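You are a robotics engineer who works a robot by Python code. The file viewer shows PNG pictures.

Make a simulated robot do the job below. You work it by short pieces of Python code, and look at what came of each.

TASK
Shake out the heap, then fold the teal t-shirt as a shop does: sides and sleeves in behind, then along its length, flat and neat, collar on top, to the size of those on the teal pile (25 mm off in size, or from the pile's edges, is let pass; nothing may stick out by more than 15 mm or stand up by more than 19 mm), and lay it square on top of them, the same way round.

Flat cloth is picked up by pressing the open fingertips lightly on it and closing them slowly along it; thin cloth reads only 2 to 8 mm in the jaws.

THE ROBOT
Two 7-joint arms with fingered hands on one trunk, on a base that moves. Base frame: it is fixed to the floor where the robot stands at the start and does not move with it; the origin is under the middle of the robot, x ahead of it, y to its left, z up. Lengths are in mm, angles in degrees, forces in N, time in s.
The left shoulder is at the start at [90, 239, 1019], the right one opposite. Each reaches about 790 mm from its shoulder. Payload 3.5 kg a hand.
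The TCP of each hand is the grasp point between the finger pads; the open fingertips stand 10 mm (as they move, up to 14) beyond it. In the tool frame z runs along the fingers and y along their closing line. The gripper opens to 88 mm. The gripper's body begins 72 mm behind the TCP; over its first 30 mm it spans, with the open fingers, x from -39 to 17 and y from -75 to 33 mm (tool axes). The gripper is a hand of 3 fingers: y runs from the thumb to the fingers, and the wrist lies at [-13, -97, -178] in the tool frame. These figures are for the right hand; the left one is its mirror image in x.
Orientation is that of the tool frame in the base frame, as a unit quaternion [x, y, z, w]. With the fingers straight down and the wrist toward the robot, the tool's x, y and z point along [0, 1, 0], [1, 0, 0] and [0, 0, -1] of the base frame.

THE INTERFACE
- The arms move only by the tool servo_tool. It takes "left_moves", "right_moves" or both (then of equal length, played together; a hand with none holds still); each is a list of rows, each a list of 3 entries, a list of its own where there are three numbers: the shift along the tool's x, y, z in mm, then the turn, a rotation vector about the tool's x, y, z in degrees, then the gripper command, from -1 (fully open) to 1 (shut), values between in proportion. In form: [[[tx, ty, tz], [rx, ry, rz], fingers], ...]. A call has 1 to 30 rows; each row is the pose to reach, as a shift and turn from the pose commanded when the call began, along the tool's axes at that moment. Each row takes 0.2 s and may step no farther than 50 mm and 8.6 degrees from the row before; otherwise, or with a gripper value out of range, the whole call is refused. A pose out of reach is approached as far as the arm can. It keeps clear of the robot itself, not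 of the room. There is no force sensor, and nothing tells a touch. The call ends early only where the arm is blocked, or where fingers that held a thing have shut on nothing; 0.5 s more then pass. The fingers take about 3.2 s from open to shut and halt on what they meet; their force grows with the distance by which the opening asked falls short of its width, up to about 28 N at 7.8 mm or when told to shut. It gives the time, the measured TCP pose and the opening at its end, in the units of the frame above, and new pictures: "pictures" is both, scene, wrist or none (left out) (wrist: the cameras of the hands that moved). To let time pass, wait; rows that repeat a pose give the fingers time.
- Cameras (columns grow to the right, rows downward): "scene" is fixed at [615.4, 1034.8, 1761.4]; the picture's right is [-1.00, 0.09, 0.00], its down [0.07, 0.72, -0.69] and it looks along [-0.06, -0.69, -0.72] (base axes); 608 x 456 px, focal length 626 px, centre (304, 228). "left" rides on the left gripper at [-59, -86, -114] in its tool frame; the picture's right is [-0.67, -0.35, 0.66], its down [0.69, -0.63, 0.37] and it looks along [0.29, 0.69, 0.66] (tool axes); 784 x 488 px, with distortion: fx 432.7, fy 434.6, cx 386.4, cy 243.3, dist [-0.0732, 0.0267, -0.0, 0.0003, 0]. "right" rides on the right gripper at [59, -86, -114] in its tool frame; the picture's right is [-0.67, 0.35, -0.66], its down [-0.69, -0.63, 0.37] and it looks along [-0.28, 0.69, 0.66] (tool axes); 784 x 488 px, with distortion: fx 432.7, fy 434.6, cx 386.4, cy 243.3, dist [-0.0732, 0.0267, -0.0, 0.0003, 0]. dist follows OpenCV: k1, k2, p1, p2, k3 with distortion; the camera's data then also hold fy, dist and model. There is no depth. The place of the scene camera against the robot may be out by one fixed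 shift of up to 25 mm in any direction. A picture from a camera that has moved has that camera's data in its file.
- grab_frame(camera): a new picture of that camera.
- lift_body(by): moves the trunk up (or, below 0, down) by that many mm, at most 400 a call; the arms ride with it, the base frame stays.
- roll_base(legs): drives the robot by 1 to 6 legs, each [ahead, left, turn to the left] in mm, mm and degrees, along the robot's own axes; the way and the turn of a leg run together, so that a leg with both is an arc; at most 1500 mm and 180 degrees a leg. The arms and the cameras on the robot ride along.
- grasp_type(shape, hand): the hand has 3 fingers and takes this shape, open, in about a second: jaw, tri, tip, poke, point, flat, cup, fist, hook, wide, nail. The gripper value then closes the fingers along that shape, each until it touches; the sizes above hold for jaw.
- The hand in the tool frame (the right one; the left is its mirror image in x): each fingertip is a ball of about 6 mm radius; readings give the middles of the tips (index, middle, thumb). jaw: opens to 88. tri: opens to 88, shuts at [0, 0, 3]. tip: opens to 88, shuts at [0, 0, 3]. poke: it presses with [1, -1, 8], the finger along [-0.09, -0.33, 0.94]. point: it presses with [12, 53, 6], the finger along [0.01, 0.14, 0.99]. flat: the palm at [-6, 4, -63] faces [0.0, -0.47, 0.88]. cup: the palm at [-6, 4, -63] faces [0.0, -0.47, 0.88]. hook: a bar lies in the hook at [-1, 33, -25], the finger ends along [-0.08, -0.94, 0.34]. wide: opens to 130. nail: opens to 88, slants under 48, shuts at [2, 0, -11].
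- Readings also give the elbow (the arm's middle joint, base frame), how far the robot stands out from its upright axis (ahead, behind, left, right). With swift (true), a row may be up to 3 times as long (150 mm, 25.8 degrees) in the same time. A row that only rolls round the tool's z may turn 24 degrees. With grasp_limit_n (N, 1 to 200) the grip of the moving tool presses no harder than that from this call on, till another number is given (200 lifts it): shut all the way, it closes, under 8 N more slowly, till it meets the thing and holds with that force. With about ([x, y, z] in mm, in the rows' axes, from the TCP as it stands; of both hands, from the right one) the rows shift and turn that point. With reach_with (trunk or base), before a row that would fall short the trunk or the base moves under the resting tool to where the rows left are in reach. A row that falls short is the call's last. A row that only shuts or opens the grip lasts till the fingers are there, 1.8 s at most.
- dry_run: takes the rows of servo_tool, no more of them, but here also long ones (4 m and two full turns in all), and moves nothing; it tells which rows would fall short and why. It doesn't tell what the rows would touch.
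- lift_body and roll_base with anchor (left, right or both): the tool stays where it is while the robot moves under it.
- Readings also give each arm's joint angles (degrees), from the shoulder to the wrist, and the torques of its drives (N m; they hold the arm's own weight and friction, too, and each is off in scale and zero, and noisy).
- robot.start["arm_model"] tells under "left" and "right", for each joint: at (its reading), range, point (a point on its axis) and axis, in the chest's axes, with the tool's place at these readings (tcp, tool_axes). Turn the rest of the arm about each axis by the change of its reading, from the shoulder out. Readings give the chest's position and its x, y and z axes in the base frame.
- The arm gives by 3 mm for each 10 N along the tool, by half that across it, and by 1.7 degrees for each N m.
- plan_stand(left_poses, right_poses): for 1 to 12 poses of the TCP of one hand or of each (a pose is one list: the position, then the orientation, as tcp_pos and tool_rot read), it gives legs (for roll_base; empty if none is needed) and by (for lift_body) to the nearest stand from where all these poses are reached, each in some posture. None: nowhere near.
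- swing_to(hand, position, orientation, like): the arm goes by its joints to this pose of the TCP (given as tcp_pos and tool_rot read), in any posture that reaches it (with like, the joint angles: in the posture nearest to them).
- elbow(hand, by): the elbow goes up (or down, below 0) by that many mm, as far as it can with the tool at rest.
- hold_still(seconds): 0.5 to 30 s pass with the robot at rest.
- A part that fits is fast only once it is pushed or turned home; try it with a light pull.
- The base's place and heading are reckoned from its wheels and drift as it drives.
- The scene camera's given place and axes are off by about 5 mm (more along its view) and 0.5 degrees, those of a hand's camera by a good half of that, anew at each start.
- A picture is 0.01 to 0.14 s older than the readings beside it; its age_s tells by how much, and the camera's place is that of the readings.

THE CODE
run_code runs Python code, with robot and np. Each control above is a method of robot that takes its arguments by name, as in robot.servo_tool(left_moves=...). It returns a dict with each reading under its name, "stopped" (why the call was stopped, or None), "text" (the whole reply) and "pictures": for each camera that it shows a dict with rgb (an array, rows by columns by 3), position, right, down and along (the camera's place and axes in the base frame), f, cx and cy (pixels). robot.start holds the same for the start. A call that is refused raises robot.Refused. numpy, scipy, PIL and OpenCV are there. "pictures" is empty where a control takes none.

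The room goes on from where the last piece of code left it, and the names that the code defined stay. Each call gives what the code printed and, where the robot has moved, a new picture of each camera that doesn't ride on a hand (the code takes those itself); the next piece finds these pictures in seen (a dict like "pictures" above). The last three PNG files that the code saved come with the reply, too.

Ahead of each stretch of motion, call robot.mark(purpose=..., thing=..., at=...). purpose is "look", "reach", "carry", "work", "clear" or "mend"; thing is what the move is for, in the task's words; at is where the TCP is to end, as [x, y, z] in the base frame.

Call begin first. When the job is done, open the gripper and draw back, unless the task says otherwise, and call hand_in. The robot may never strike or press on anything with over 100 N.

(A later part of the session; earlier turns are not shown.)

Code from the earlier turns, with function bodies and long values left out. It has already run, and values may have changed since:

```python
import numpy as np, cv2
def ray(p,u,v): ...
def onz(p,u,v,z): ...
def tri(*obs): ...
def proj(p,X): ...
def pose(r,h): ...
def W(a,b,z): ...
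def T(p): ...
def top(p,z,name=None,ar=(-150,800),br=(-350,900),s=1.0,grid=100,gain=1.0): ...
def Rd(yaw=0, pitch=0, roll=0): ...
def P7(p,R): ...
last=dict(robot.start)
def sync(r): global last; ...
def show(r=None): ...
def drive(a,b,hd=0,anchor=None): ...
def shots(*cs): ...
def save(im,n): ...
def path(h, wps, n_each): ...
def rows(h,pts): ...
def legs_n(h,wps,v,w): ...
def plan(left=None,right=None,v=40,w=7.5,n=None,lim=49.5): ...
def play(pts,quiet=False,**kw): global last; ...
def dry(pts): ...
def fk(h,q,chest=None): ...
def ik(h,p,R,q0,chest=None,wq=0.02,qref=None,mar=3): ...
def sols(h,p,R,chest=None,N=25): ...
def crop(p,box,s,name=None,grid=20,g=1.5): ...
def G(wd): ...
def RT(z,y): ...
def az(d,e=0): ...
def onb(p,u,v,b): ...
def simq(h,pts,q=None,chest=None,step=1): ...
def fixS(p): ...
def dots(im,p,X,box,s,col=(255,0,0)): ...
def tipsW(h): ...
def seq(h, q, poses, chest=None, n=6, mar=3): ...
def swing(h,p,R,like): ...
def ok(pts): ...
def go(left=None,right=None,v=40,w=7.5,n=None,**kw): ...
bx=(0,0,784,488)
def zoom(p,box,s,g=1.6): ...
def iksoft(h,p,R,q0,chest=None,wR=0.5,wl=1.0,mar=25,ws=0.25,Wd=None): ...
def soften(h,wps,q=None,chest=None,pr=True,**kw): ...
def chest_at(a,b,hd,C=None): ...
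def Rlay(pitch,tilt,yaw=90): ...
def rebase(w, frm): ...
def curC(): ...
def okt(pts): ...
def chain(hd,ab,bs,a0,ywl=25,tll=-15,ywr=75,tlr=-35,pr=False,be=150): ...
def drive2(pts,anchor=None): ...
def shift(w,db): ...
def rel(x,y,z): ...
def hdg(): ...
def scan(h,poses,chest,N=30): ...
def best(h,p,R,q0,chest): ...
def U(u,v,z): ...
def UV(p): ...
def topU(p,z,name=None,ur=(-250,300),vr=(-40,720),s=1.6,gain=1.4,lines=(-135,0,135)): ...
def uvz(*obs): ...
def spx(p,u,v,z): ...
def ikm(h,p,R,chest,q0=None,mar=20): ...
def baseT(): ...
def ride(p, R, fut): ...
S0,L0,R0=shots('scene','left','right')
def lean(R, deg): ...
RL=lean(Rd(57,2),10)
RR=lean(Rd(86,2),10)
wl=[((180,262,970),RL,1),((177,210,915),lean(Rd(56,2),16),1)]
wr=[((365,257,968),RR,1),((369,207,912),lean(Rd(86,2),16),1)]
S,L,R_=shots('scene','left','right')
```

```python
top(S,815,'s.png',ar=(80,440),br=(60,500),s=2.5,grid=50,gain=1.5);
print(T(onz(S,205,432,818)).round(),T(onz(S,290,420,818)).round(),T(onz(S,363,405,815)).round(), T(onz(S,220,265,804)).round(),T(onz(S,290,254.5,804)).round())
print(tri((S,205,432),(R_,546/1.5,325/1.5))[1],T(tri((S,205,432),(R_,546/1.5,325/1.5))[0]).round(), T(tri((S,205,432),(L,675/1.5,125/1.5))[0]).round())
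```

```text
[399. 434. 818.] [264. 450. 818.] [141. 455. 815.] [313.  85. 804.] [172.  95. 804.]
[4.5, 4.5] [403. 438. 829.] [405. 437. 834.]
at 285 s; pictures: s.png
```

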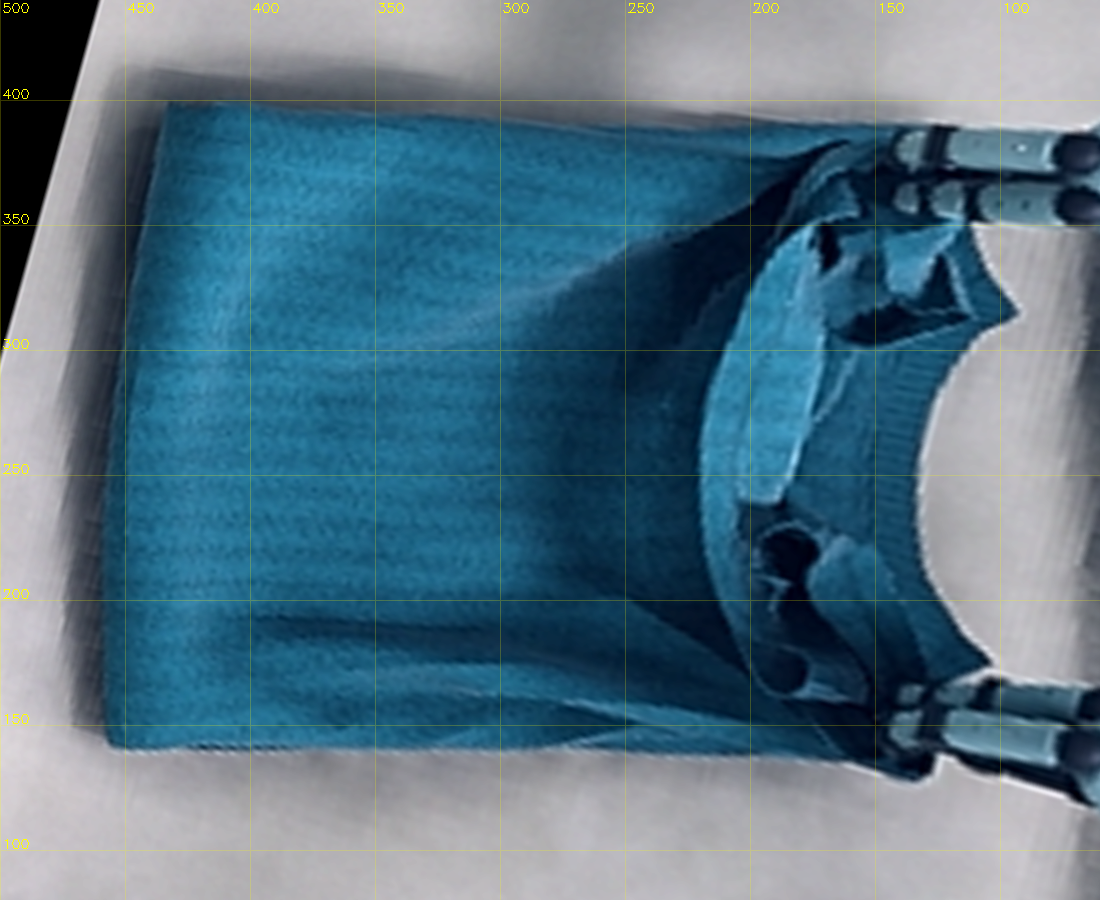

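```python
wl=[((174,180,872),lean(Rd(55,2),21),1),((172,163,838),lean(Rd(54,2),25),1)]
wr=[((370,182,870),lean(Rd(86,2),21),1),((369,166,838),lean(Rd(86,2),26),1)]
print(okt(plan(wl,wr)))
go(wl,wr,n=[3,3])
S,L,R_=shots('scene','left','right')
top(S,820,'s.png',ar=(80,440),br=(60,500),s=2.5,grid=50,gain=1.5);
crop(R_,bx,1.5,'r.png',grid=50,g=1.4)
crop(L,bx,1.5,'l.png',grid=50,g=1.4)
```

```text
left hand would fall short: row 2, 3 (row 2: the arm would meet the robot's body
6 rows: left hand would fall short: row 3, 4, 5, 6 (row 3: the arm would meet the robot's body; short by 8.0 mm and 1.0 degrees; the last pose is in reach with the trunk moved by 100.0 mm; with reach_with the robot looks for a place from which the rows are in reach)
left fingertips at the last pose, as now bent (base frame): [[564.0, 267.0, 835.0], [550.0, 268.0, 838.0], [556.0, 259.0, 834.0]]
right fingertips at the last pose, as now bent (base frame): [[748.0, 302.0, 836.0], [763.0, 304.0, 835.0], [755.0, 294.0, 830.0]]
Traceback (most recent call last):
  File "code116", line 4, in <module>
    go(wl,wr,n=[3,3])
    ~~^^^^^^^^^^^^^^^
  File "code20", line 12, in go
    if not ok(pl): raise RuntimeError('not in reach')
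                   ^^^^^^^^^^^^^^^^^^^^^^^^^^^^^^^^^^
RuntimeError: not in reach
at 285 s; pictures: scene
```

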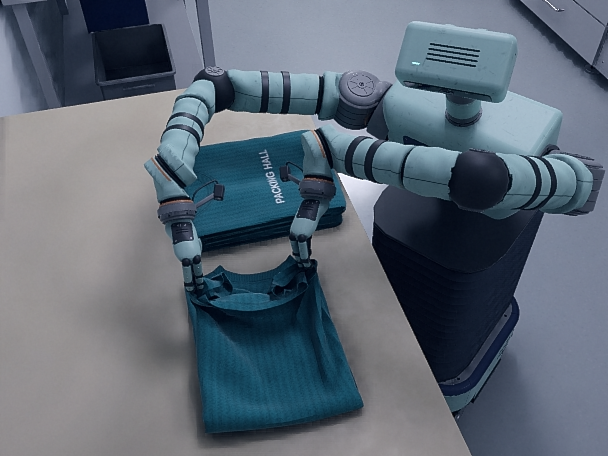

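```python
for yl,ln in[(54,15),(48,15),(45,20),(40,20),(54,8),(40,10),(35,25)]:
    wl=[((174,180,872),lean(Rd((yl+56)/2,2),(ln+16)/2),1),((172,163,838),lean(Rd(yl,2),ln),1)]
    print(yl,ln,okt(plan(wl,wr,n=[3,3])))
for yl in (40,50,60):
    print('sh',yl,okt(plan([((165,145,811),Rd(yl,2),1)],[((358,135,811),Rd(95,2),1)])))
```

```text
54 15 OK
48 15 OK
45 20 OK
40 20 OK
54 8 OK
40 10 OK
35 25 OK
sh 40 OK
sh 50 OK
sh 60 OK
at 285 s; pictures: scene
```

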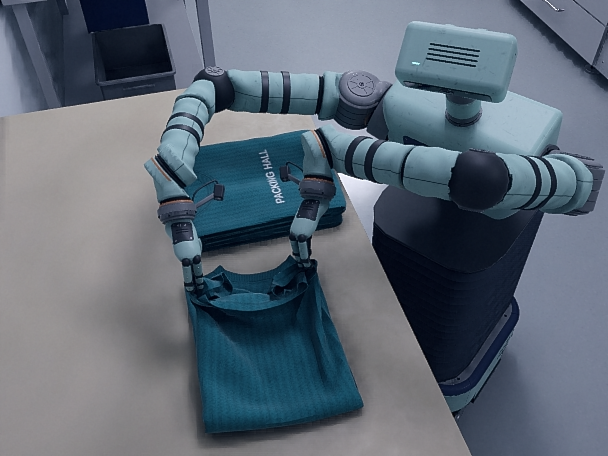

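```python
wl=[((174,180,872),lean(Rd(54,2),16),1),((172,163,838),lean(Rd(52,2),16),1)]
wr=[((370,182,870),lean(Rd(86,2),21),1),((369,166,838),lean(Rd(86,2),26),1)]
go(wl,wr,n=[3,3])
S,L,R_=shots('scene','left','right')
top(S,820,'s.png',ar=(80,440),br=(60,500),s=2.5,grid=50,gain=1.5);
crop(R_,bx,1.5,'r.png',grid=50,g=1.4)
crop(L,bx,1.5,'l.png',grid=50,g=1.4)
```

```text
stopped None t 286.5 base [134.9, -25.1, 47.0] trunk [-77.0, 378.0] chest [193.8, 35.3, 981.2]
left T [172.  161.6 838.4] dcmd [ 0.2 -1.4  0.4] dR 0.2 w 0.0 elbowT [ -35.  283. 1075.] q [133.0, 10.0, -91.0, 91.0, 117.0, -134.0, 167.0]
right T [368.5 165.5 838. ] dcmd [-0.4 -0.6  0. ] dR 0.3 w 0.0 elbowT [ 240. -261.  978.] q [78.0, 82.0, -58.0, 95.0, 139.0, -31.0, -36.0]
at 287 s; pictures: scene, s.png, r.png, l.png
```

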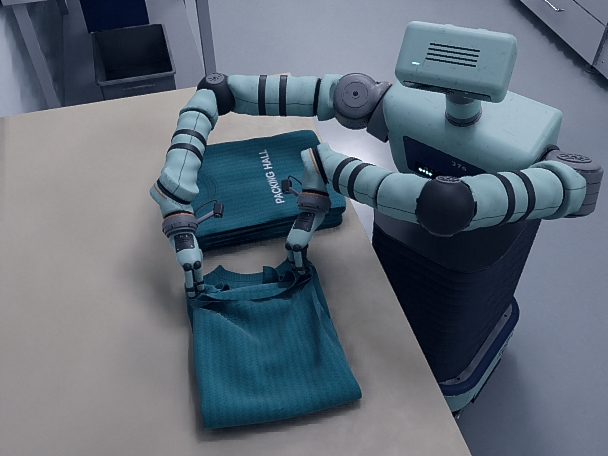

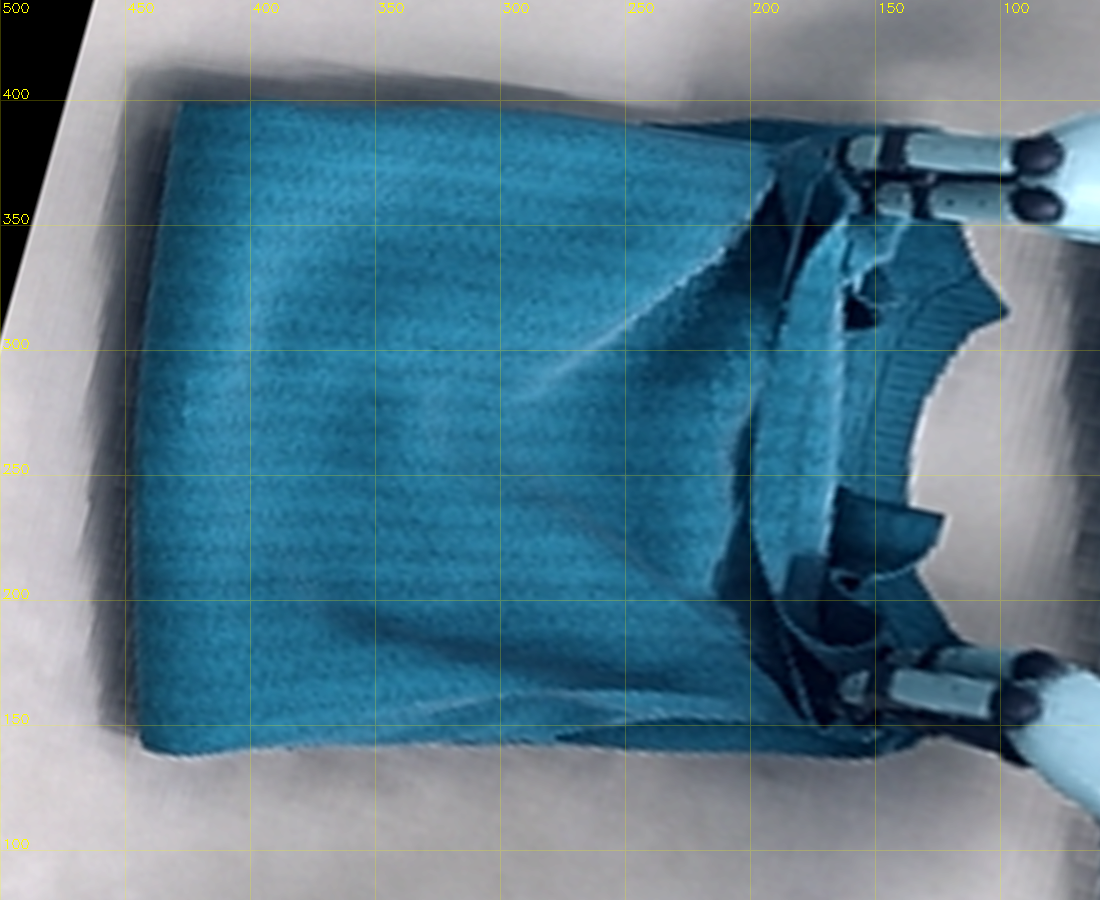

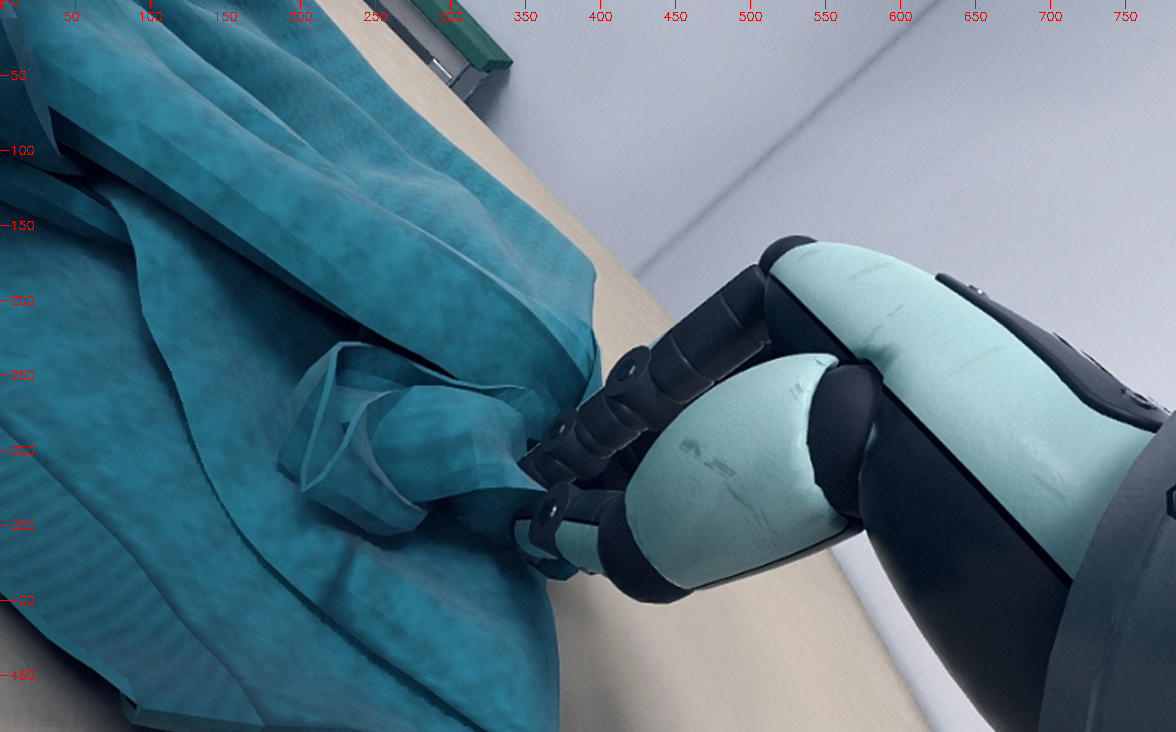

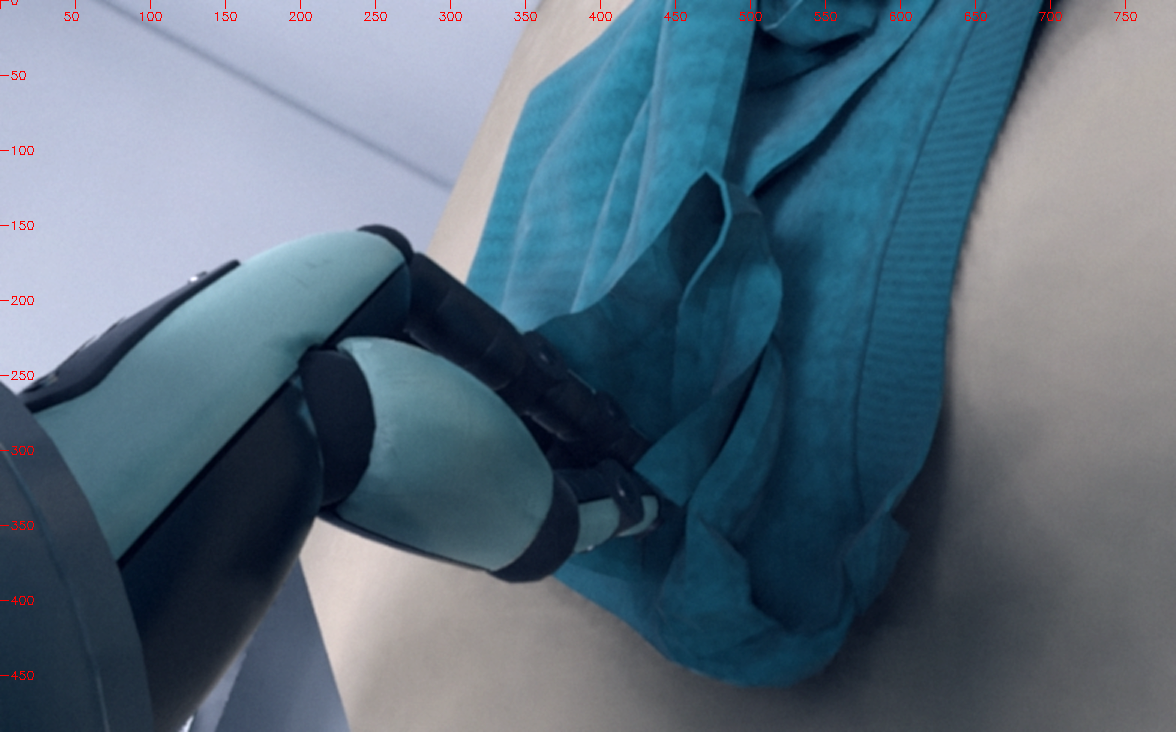

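```python
robot.mark(purpose='clear',thing='teal t-shirt',at=W(350,215,900).tolist())
go([(None,None,G(26))],[(None,None,G(26))],n=[1],quiet=True)
wl=[((172,163,880),lean(Rd(50,2),10),G(36)),((185,215,905),Rd(42,0),G(50))]
wr=[((368,166,880),lean(Rd(88,2),16),G(36)),((350,215,905),Rd(95,0),G(50))]
print(okt(plan(wl,wr,n=[3,3])))
go(wl,wr,n=[3,3])
S,L,R_=shots('scene','left','right')
top(S,825,'s.png',ar=(80,440),br=(60,500),s=2.5,grid=50,gain=1.5);
crop(R_,bx,1.5,'r.png',grid=50,g=1.4)
crop(L,bx,1.5,'l.png',grid=50,g=1.4)
```

```text
OK
stopped None t 290.7 base [134.9, -25.1, 47.0] trunk [-77.0, 378.0] chest [193.8, 36.5, 980.4]
left T [184.8 214.3 905.5] dcmd [-0.  -0.7  0.5] dR 0.1 w 48.0 elbowT [ -76.  384. 1070.] q [125.0, 30.0, -73.0, 96.0, 110.0, -121.0, 138.0]
right T [350.  214.2 905. ] dcmd [ 0.1 -0.8  0. ] dR 0.2 w 48.3 elbowT [ 253. -145. 1048.] q [112.0, 66.0, -75.0, 76.0, 136.0, -74.0, -5.0]
at 291 s; pictures: scene, s.png, r.png, l.png
```

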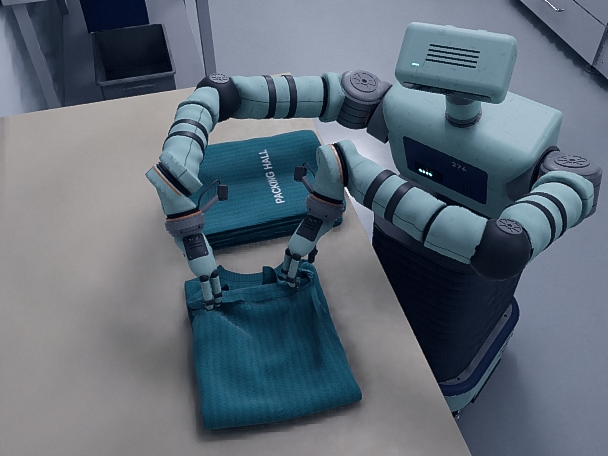

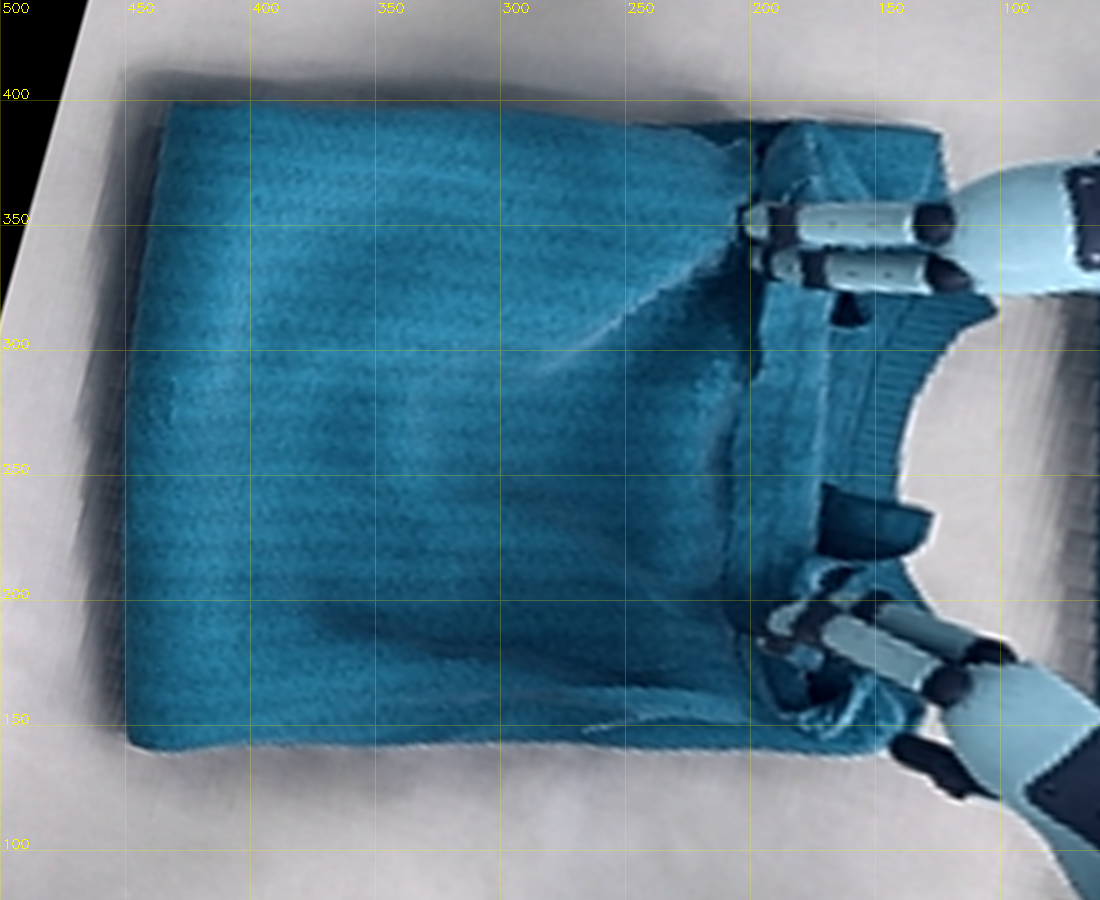

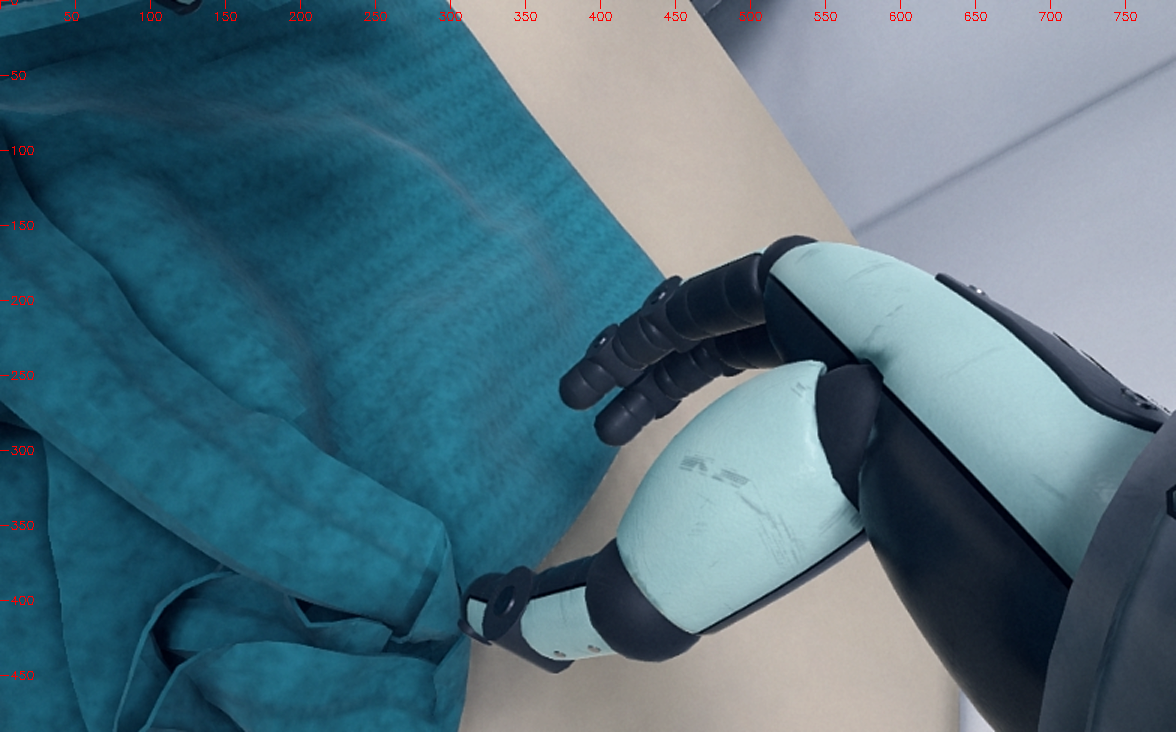

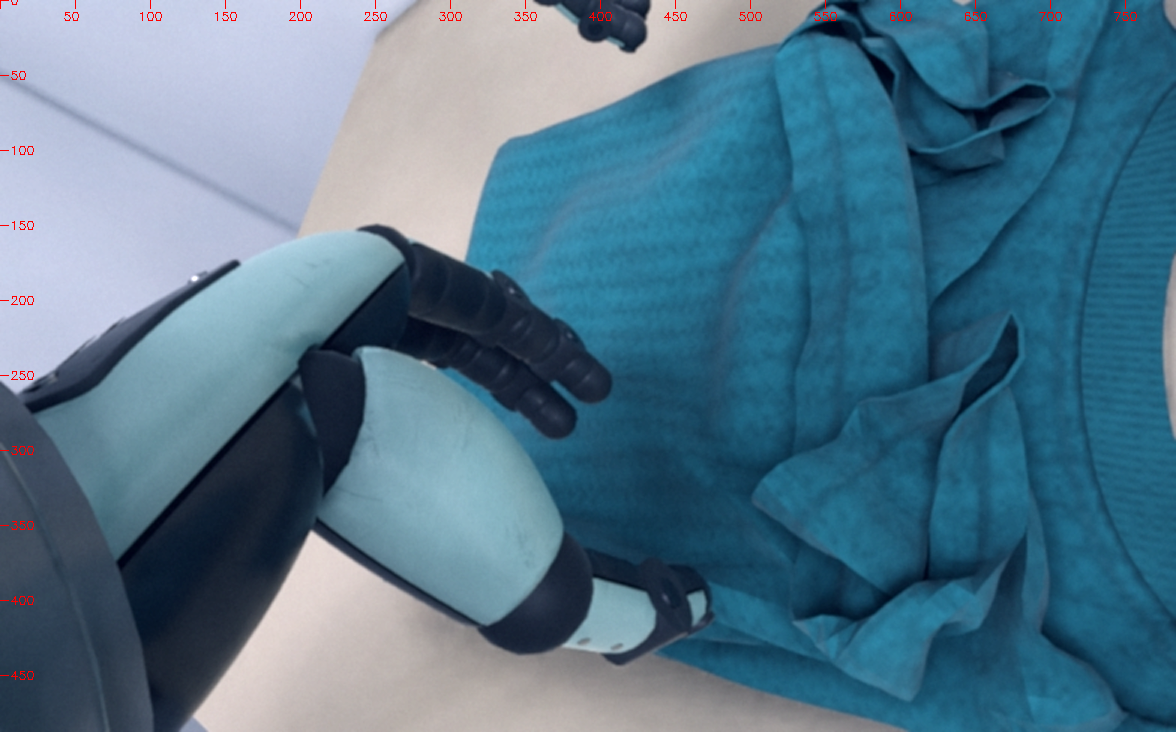

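```python
def tpx(p,a,b,z): 
    q=proj(p,W(a,b,z)[None])[0];return (p,q[0],q[1])
def abz(*obs):
    x,e=tri(*obs);return T(x).round().tolist(),e
print('near panel tip',abz((L,1012/1.5,313/1.5),tpx(S,236,127,825)))
print('far flap corner',abz((L,778/1.5,50/1.5),(R_,443/1.5,522/1.5)))
print('far panel bend',abz((L,922/1.5,155/1.5),(R_,225/1.5,568/1.5)))
print('flap notch',abz((L,793/1.5,190/1.5),(R_,285/1.5,415/1.5)))
print('fold far corner',abz((L,503/1.5,142/1.5),tpx(S,399,430,825)))
ims=[top(p,828,None,ar=(110,420),br=(90,280),s=2.6,grid=50,gain=1.6) for p in (L,R_,S)]
save(np.hstack(ims),'l.png')
```

```text
near panel tip ([242.0, 143.0, 848.0], [4.0, 4.0])
far flap corner ([343.0, 203.0, 873.0], [1.3, 1.3])
far panel bend ([316.0, 171.0, 832.0], [3.1, 3.1])
flap notch ([297.0, 203.0, 855.0], [1.2, 1.2])
fold far corner ([409.0, 424.0, 829.0], [11.9, 11.9])
at 291 s; pictures: l.png
```

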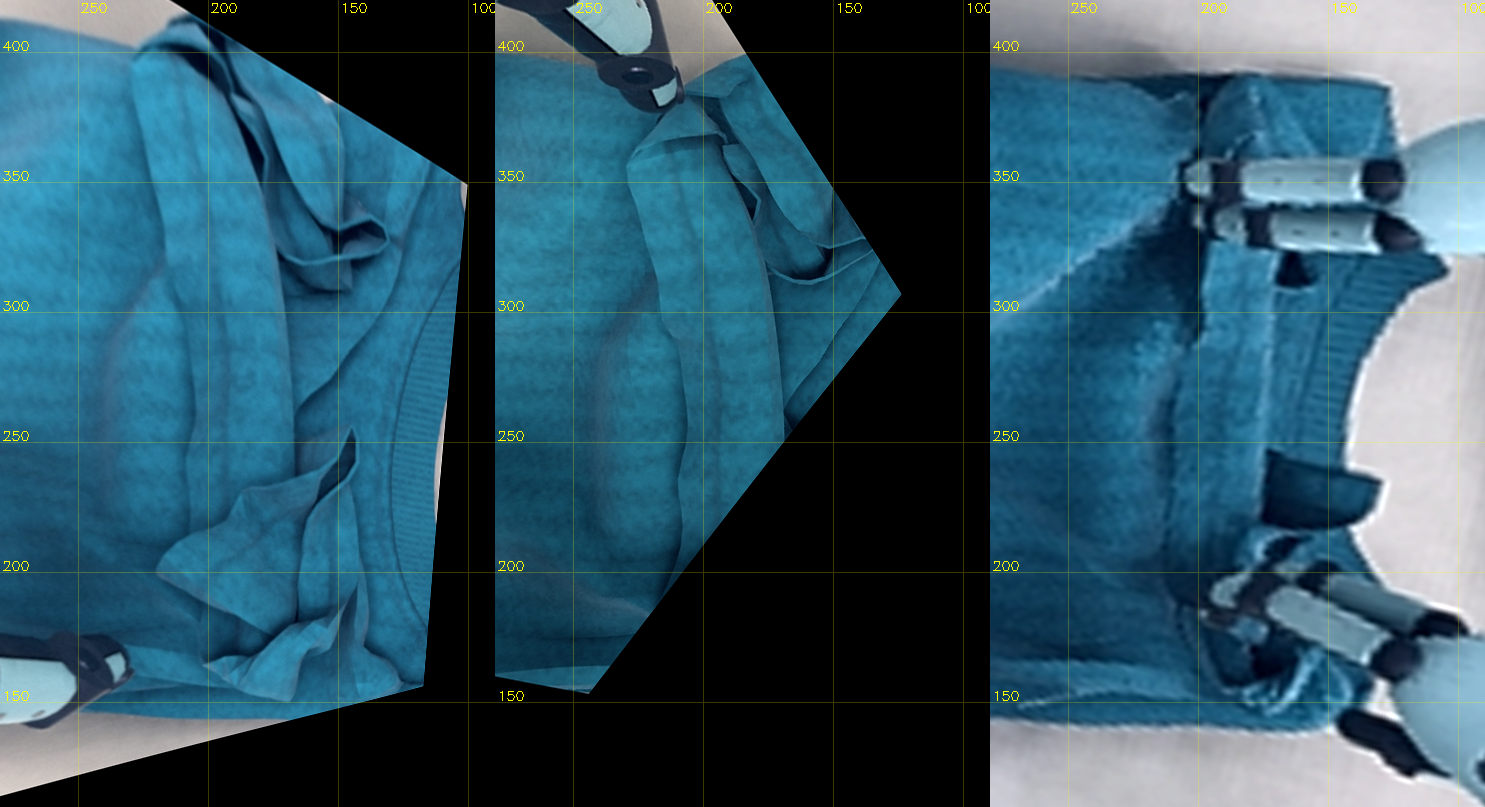

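```python
RL=Rd(32,0);RR=Rd(120,0)
wl=[((188,252,880),RL,G(50)),((188,252,833),RL,G(50)),((190,185,831),RL,G(50)),((190,118,829),RL,G(50)),((186,112,862),Rd(36,0),G(46)),((180,135,900),Rd(45,0),G(44))]
wr=[((343,264,880),RR,G(62)),((343,264,834),RR,G(62)),((343,185,832),RR,G(62)),((343,104,829),RR,G(62)),((345,100,862),Rd(114,0),G(54)),((352,125,900),Rd(100,0),G(44))]
pln=plan(wl,wr,n=[4,3,4,4,2,2]);print(okt(pln))
if okt(pln)=='OK':
    robot.mark(purpose='work',thing='teal t-shirt',at=W(343,104,829).tolist())
    play(pln)
    S,L,R_=shots('scene','left','right')
    top(S,820,'s.png',ar=(80,440),br=(60,500),s=2.5,grid=50,gain=1.5);
    crop(R_,bx,1.5,'r.png',grid=50,g=1.4)
    crop(L,bx,1.5,'l.png',grid=50,g=1.4)
```

```text
OK
stopped None t 295.4 base [134.9, -25.1, 47.0] trunk [-77.0, 378.0] chest [193.4, 35.5, 981.8]
left T [179.  134.6 900.8] dcmd [-0.9 -0.6  0.8] dR 0.2 w 42.6 elbowT [ -49.  321. 1084.] q [130.0, 18.0, -75.0, 92.0, 116.0, -125.0, 151.0]
right T [351.5 124.7 899.9] dcmd [-0.4 -0.4 -0.1] dR 0.3 w 43.5 elbowT [ 249. -222. 1022.] q [96.0, 78.0, -57.0, 87.0, 139.0, -82.0, -9.0]
at 295 s; pictures: scene, s.png, r.png, l.png
```

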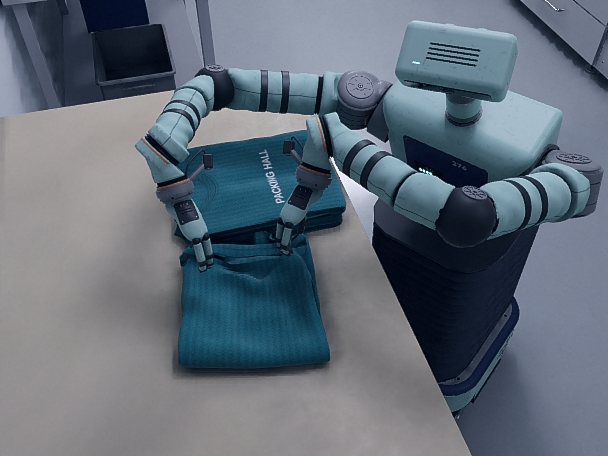

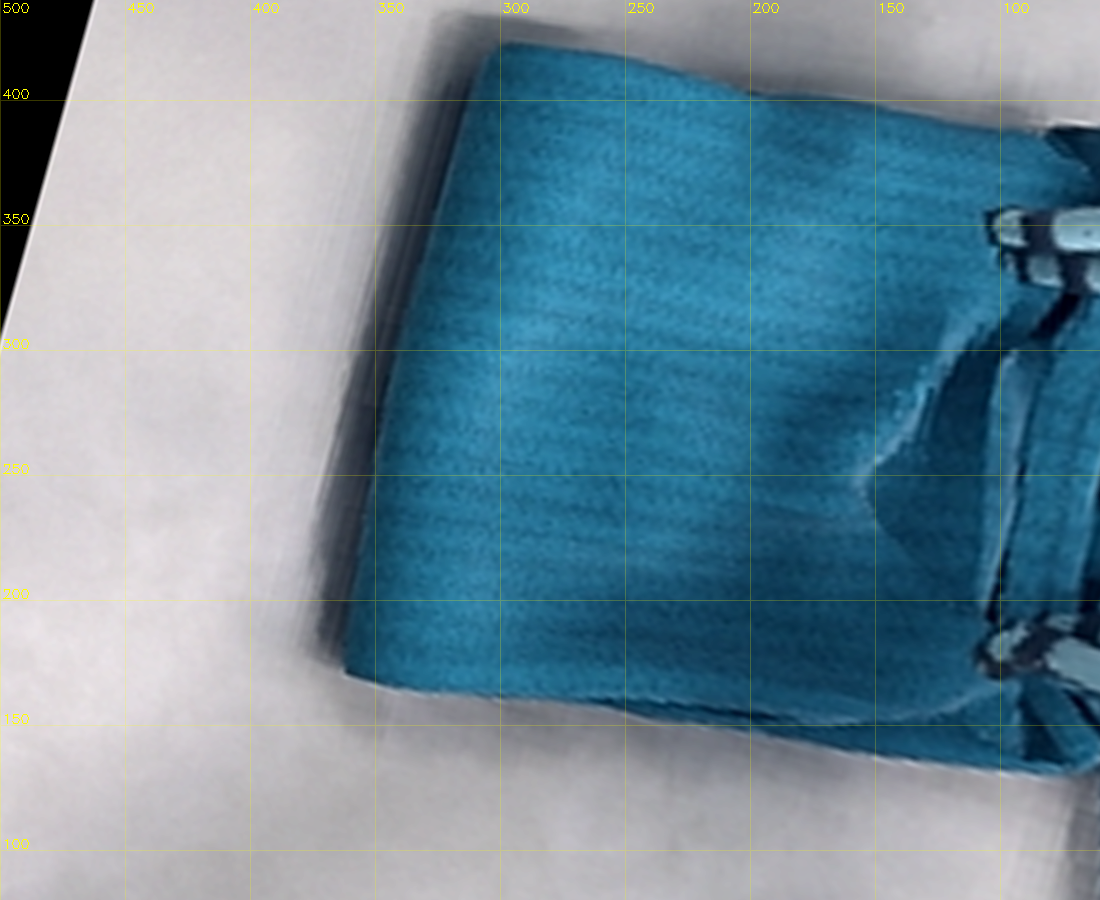

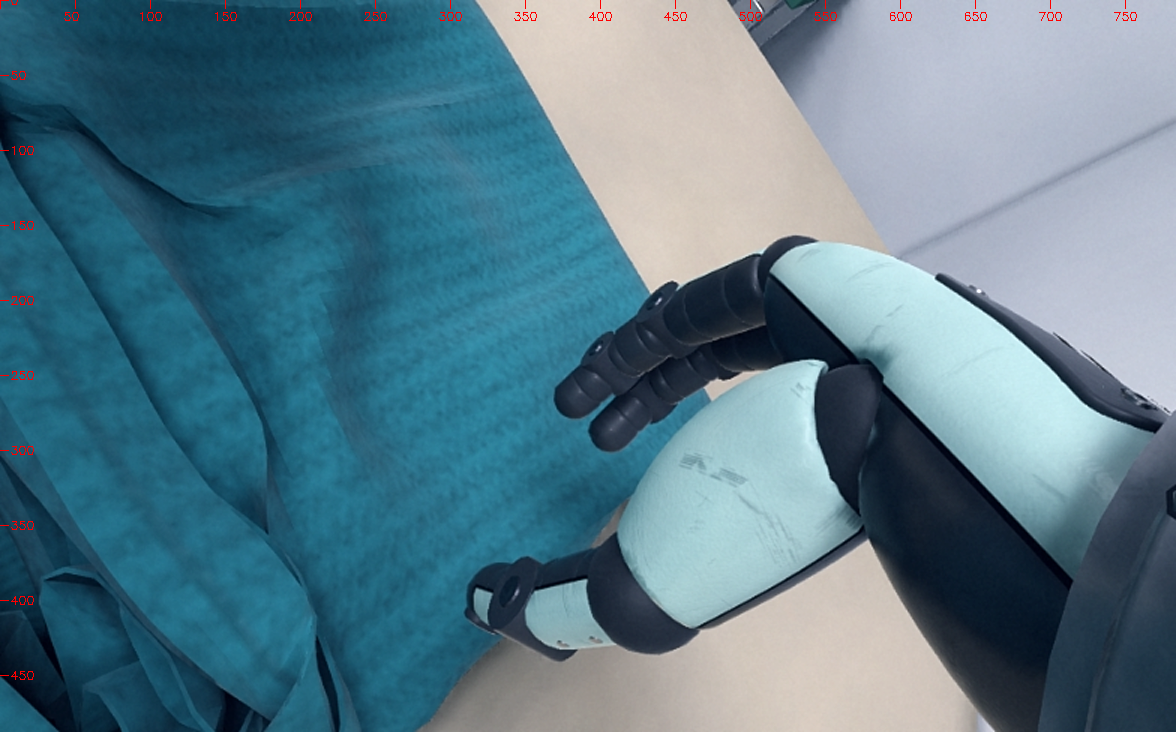

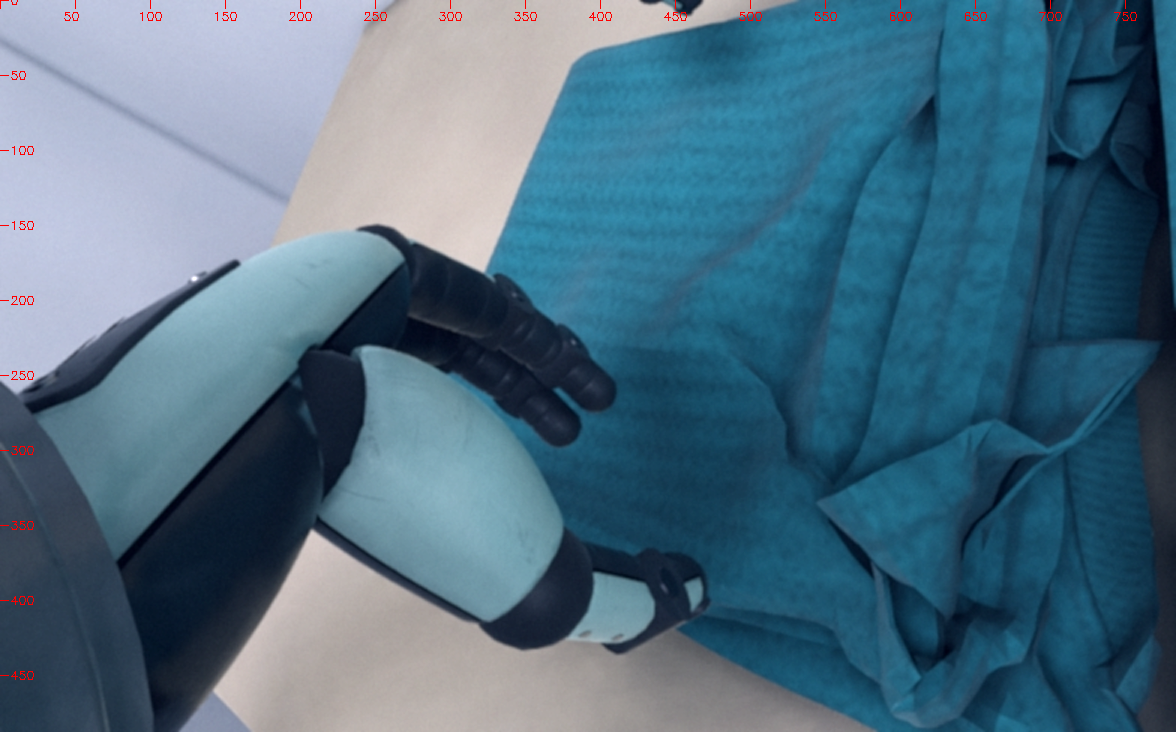

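```python
crop(S,(160,200,350,385),5.5,'s.png',grid=10,g=1.9)
ims=[top(p,830,None,ar=(110,430),br=(0,230),s=2.6,grid=50,gain=1.7) for p in (L,R_)]
save(np.hstack(ims),'l.png')
a=top(S,856,None,ar=(-20,440),br=(-280,120),s=1.6,grid=50,gain=1.4)
b=top(S0,856,None,ar=(-20,440),br=(-280,120),s=1.6,grid=50,gain=1.4)
save(np.hstack([a,b]),'r.png')
```

```text
at 295 s; pictures: s.png, l.png, r.png
```

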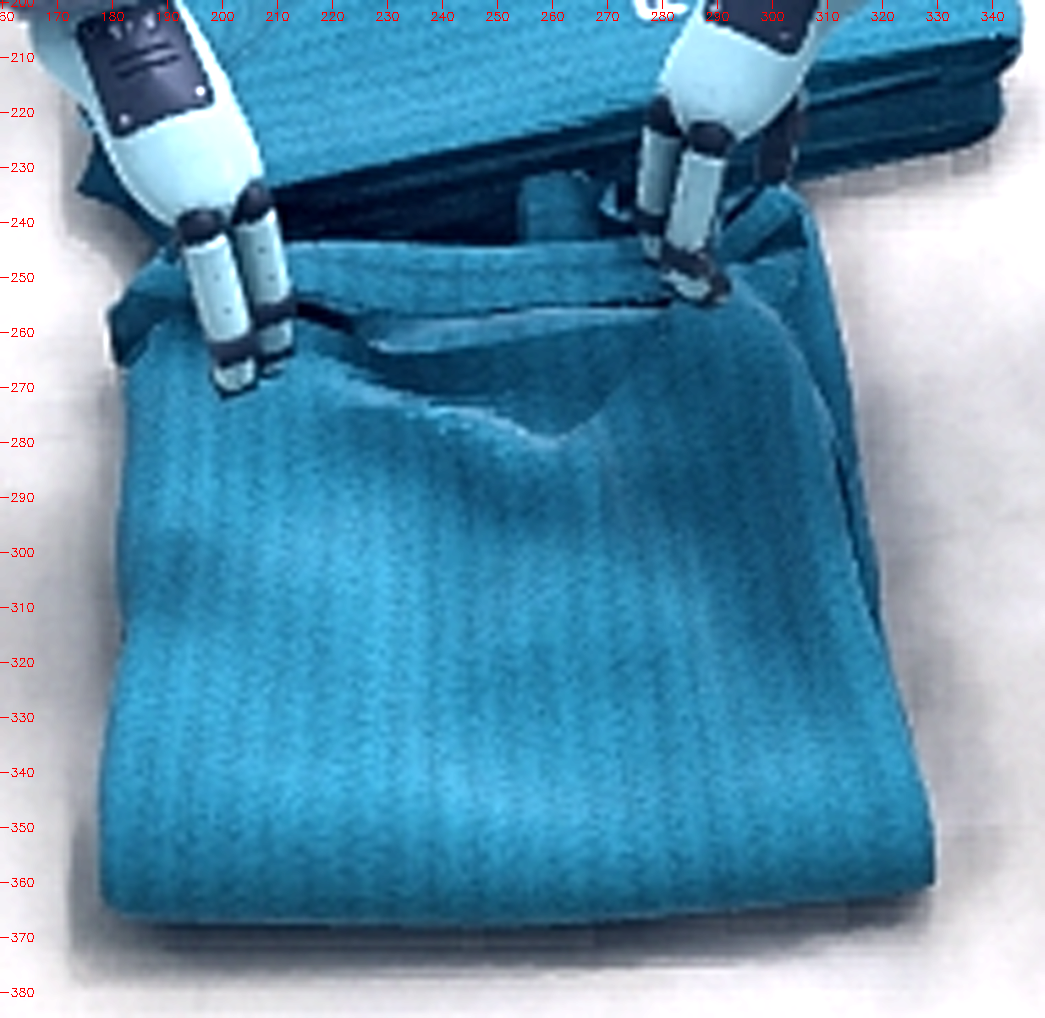

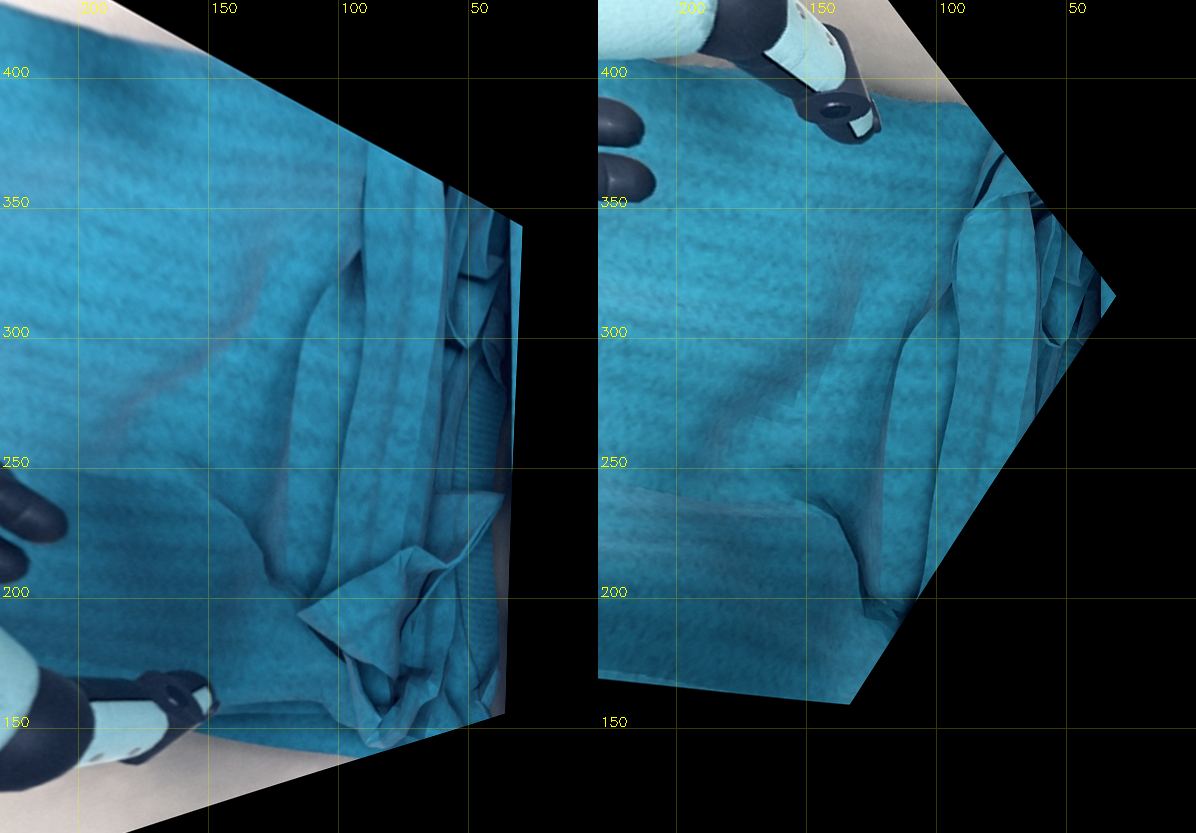

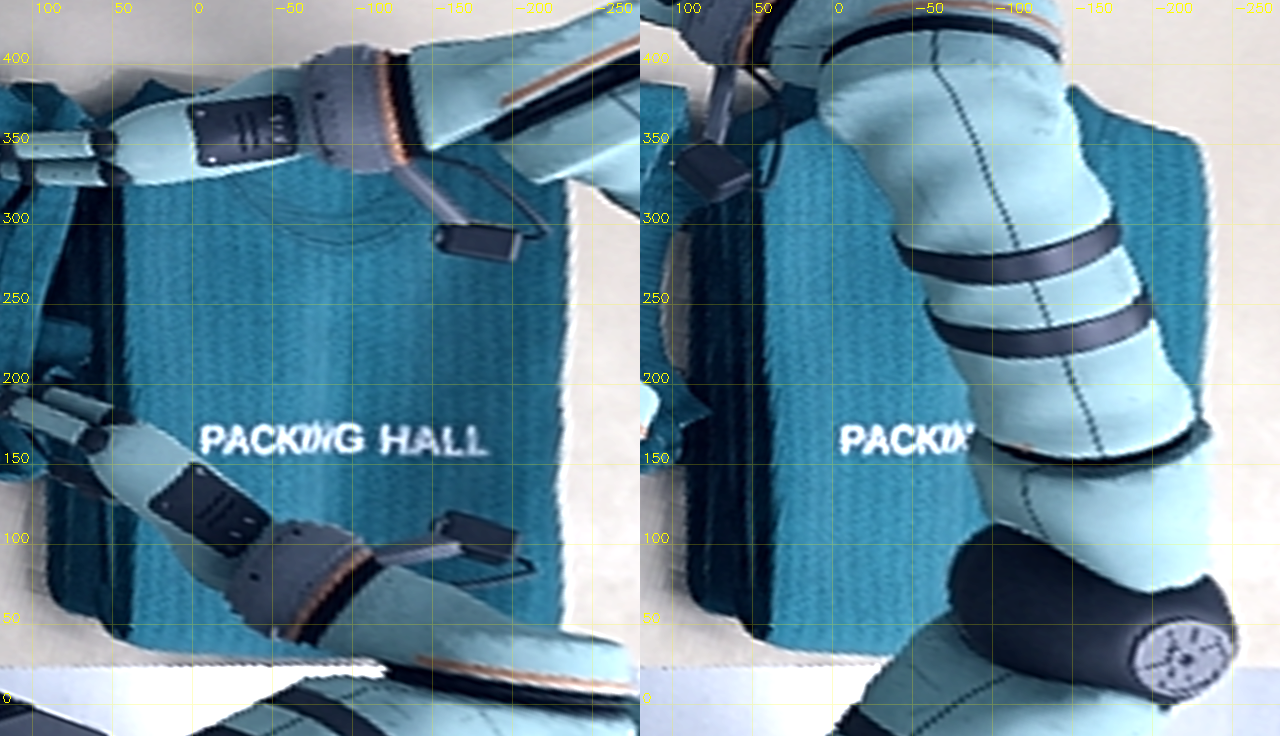

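```python
def pair(c,ang,z,half=82,yl=64,yr=109,g=G(50)):
    d=np.array([np.cos(np.radians(ang)),np.sin(np.radians(ang))])*half
    return ((c[0]-d[0],c[1]-d[1],z),Rd(yl+ang,0),g),((c[0]+d[0],c[1]+d[1],z),Rd(yr+ang,0),g)
ps=[pair((278,240),-12,880),pair((278,240),-12,823),pair((286,290),-12,823),pair((296,335),-20,823),pair((305,350),-42,823),pair((305,345),-66,823),pair((298,332),-90,823)]
wl=[p[0] for p in ps];wr=[p[1] for p in ps]
print(okt(plan(wl,wr)))
ql=last['left_joint angles'];qr=last['right_joint angles'];ch=(np.array(last['chest position']),np.array(last['chest axes']).T)
for a,b in ps:
    ql,el,ml,_=ikm('left',a[0],a[1],ch,ql);qr,er,mr,_=ikm('right',b[0],b[1],ch,qr)
    print(np.round(a[0]),ql.round(),round(el),round(ml),np.round(b[0]),qr.round(),round(er),round(mr))
```

```text
OK
[198. 257. 880.] [ 121.   30.  -75.   92.  107. -122.  142.] 0 30 [358. 223. 880.] [107.  62. -72.  71. 135. -74. -10.] 0 29
[198. 257. 823.] [ 114.   29.  -77.   93.   99. -118.  143.] 0 29 [358. 223. 823.] [100.  61. -70.  73. 129. -68. -12.] 0 35
[206. 307. 823.] [ 111.   34.  -75.   91.   94. -114.  134.] 0 38 [366. 273. 823.] [104.  50. -72.  57. 131. -70. -16.] 0 33
[219. 363. 823.] [ 105.   38.  -69.   87.   86. -104.  112.] 0 57 [373. 307. 823.] [107.  43. -75.  50. 127. -67. -10.] 0 37
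[244. 405. 823.] [100.  41. -62.  78.  83. -84.  70.] 0 64 [366. 295. 823.] [111.  51. -84.  68. 107. -57.  29.] 0 57
[272. 420. 823.] [ 99.  35. -53.  60.  93. -76.  26.] 0 58 [338. 270. 823.] [116.  55. -91.  86.  90. -67.  78.] 0 54
[298. 414. 823.] [107.  20. -41.  22. 107. -83. -20.] 0 20 [298. 250. 823.] [120.  53. -94.  96.  93. -89. 119.] 0 48
at 295 s; pictures: scene
```

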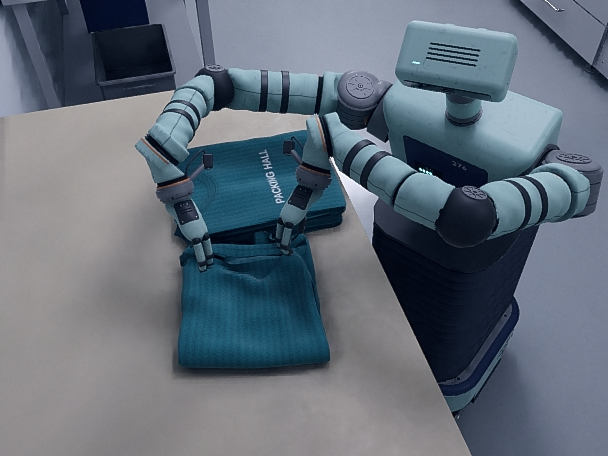

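```python
ps=[pair((280,245),-12,885),pair((280,245),-12,824),pair((286,290),-12,824),pair((296,345),-17,824)]
robot.mark(purpose='mend',thing='teal t-shirt',at=W(*ps[-1][1][0]).tolist())
go([p[0] for p in ps],[p[1] for p in ps],n=[4,3,3,4])
S,L,R_=shots('scene','left','right')
top(S,820,'s.png',ar=(80,460),br=(30,500),s=2.4,grid=50,gain=1.5);
```

```text
stopped None t 299.4 base [134.9, -25.1, 47.0] trunk [-77.0, 378.0] chest [193.3, 37.3, 980.7]
left T [216.8 368.6 824. ] dcmd [-0.7 -0.5  0. ] dR 0.4 w 49.2 elbowT [-113.  445.  984.] q [106.0, 38.0, -68.0, 88.0, 87.0, -108.0, 116.0]
right T [374.5 320.8 824.1] dcmd [ 0.2 -0.2  0.1] dR 0.1 w 49.5 elbowT [231. -20. 983.] q [105.0, 39.0, -64.0, 43.0, 123.0, -74.0, -12.0]
at 301 s; pictures: scene, s.png
```

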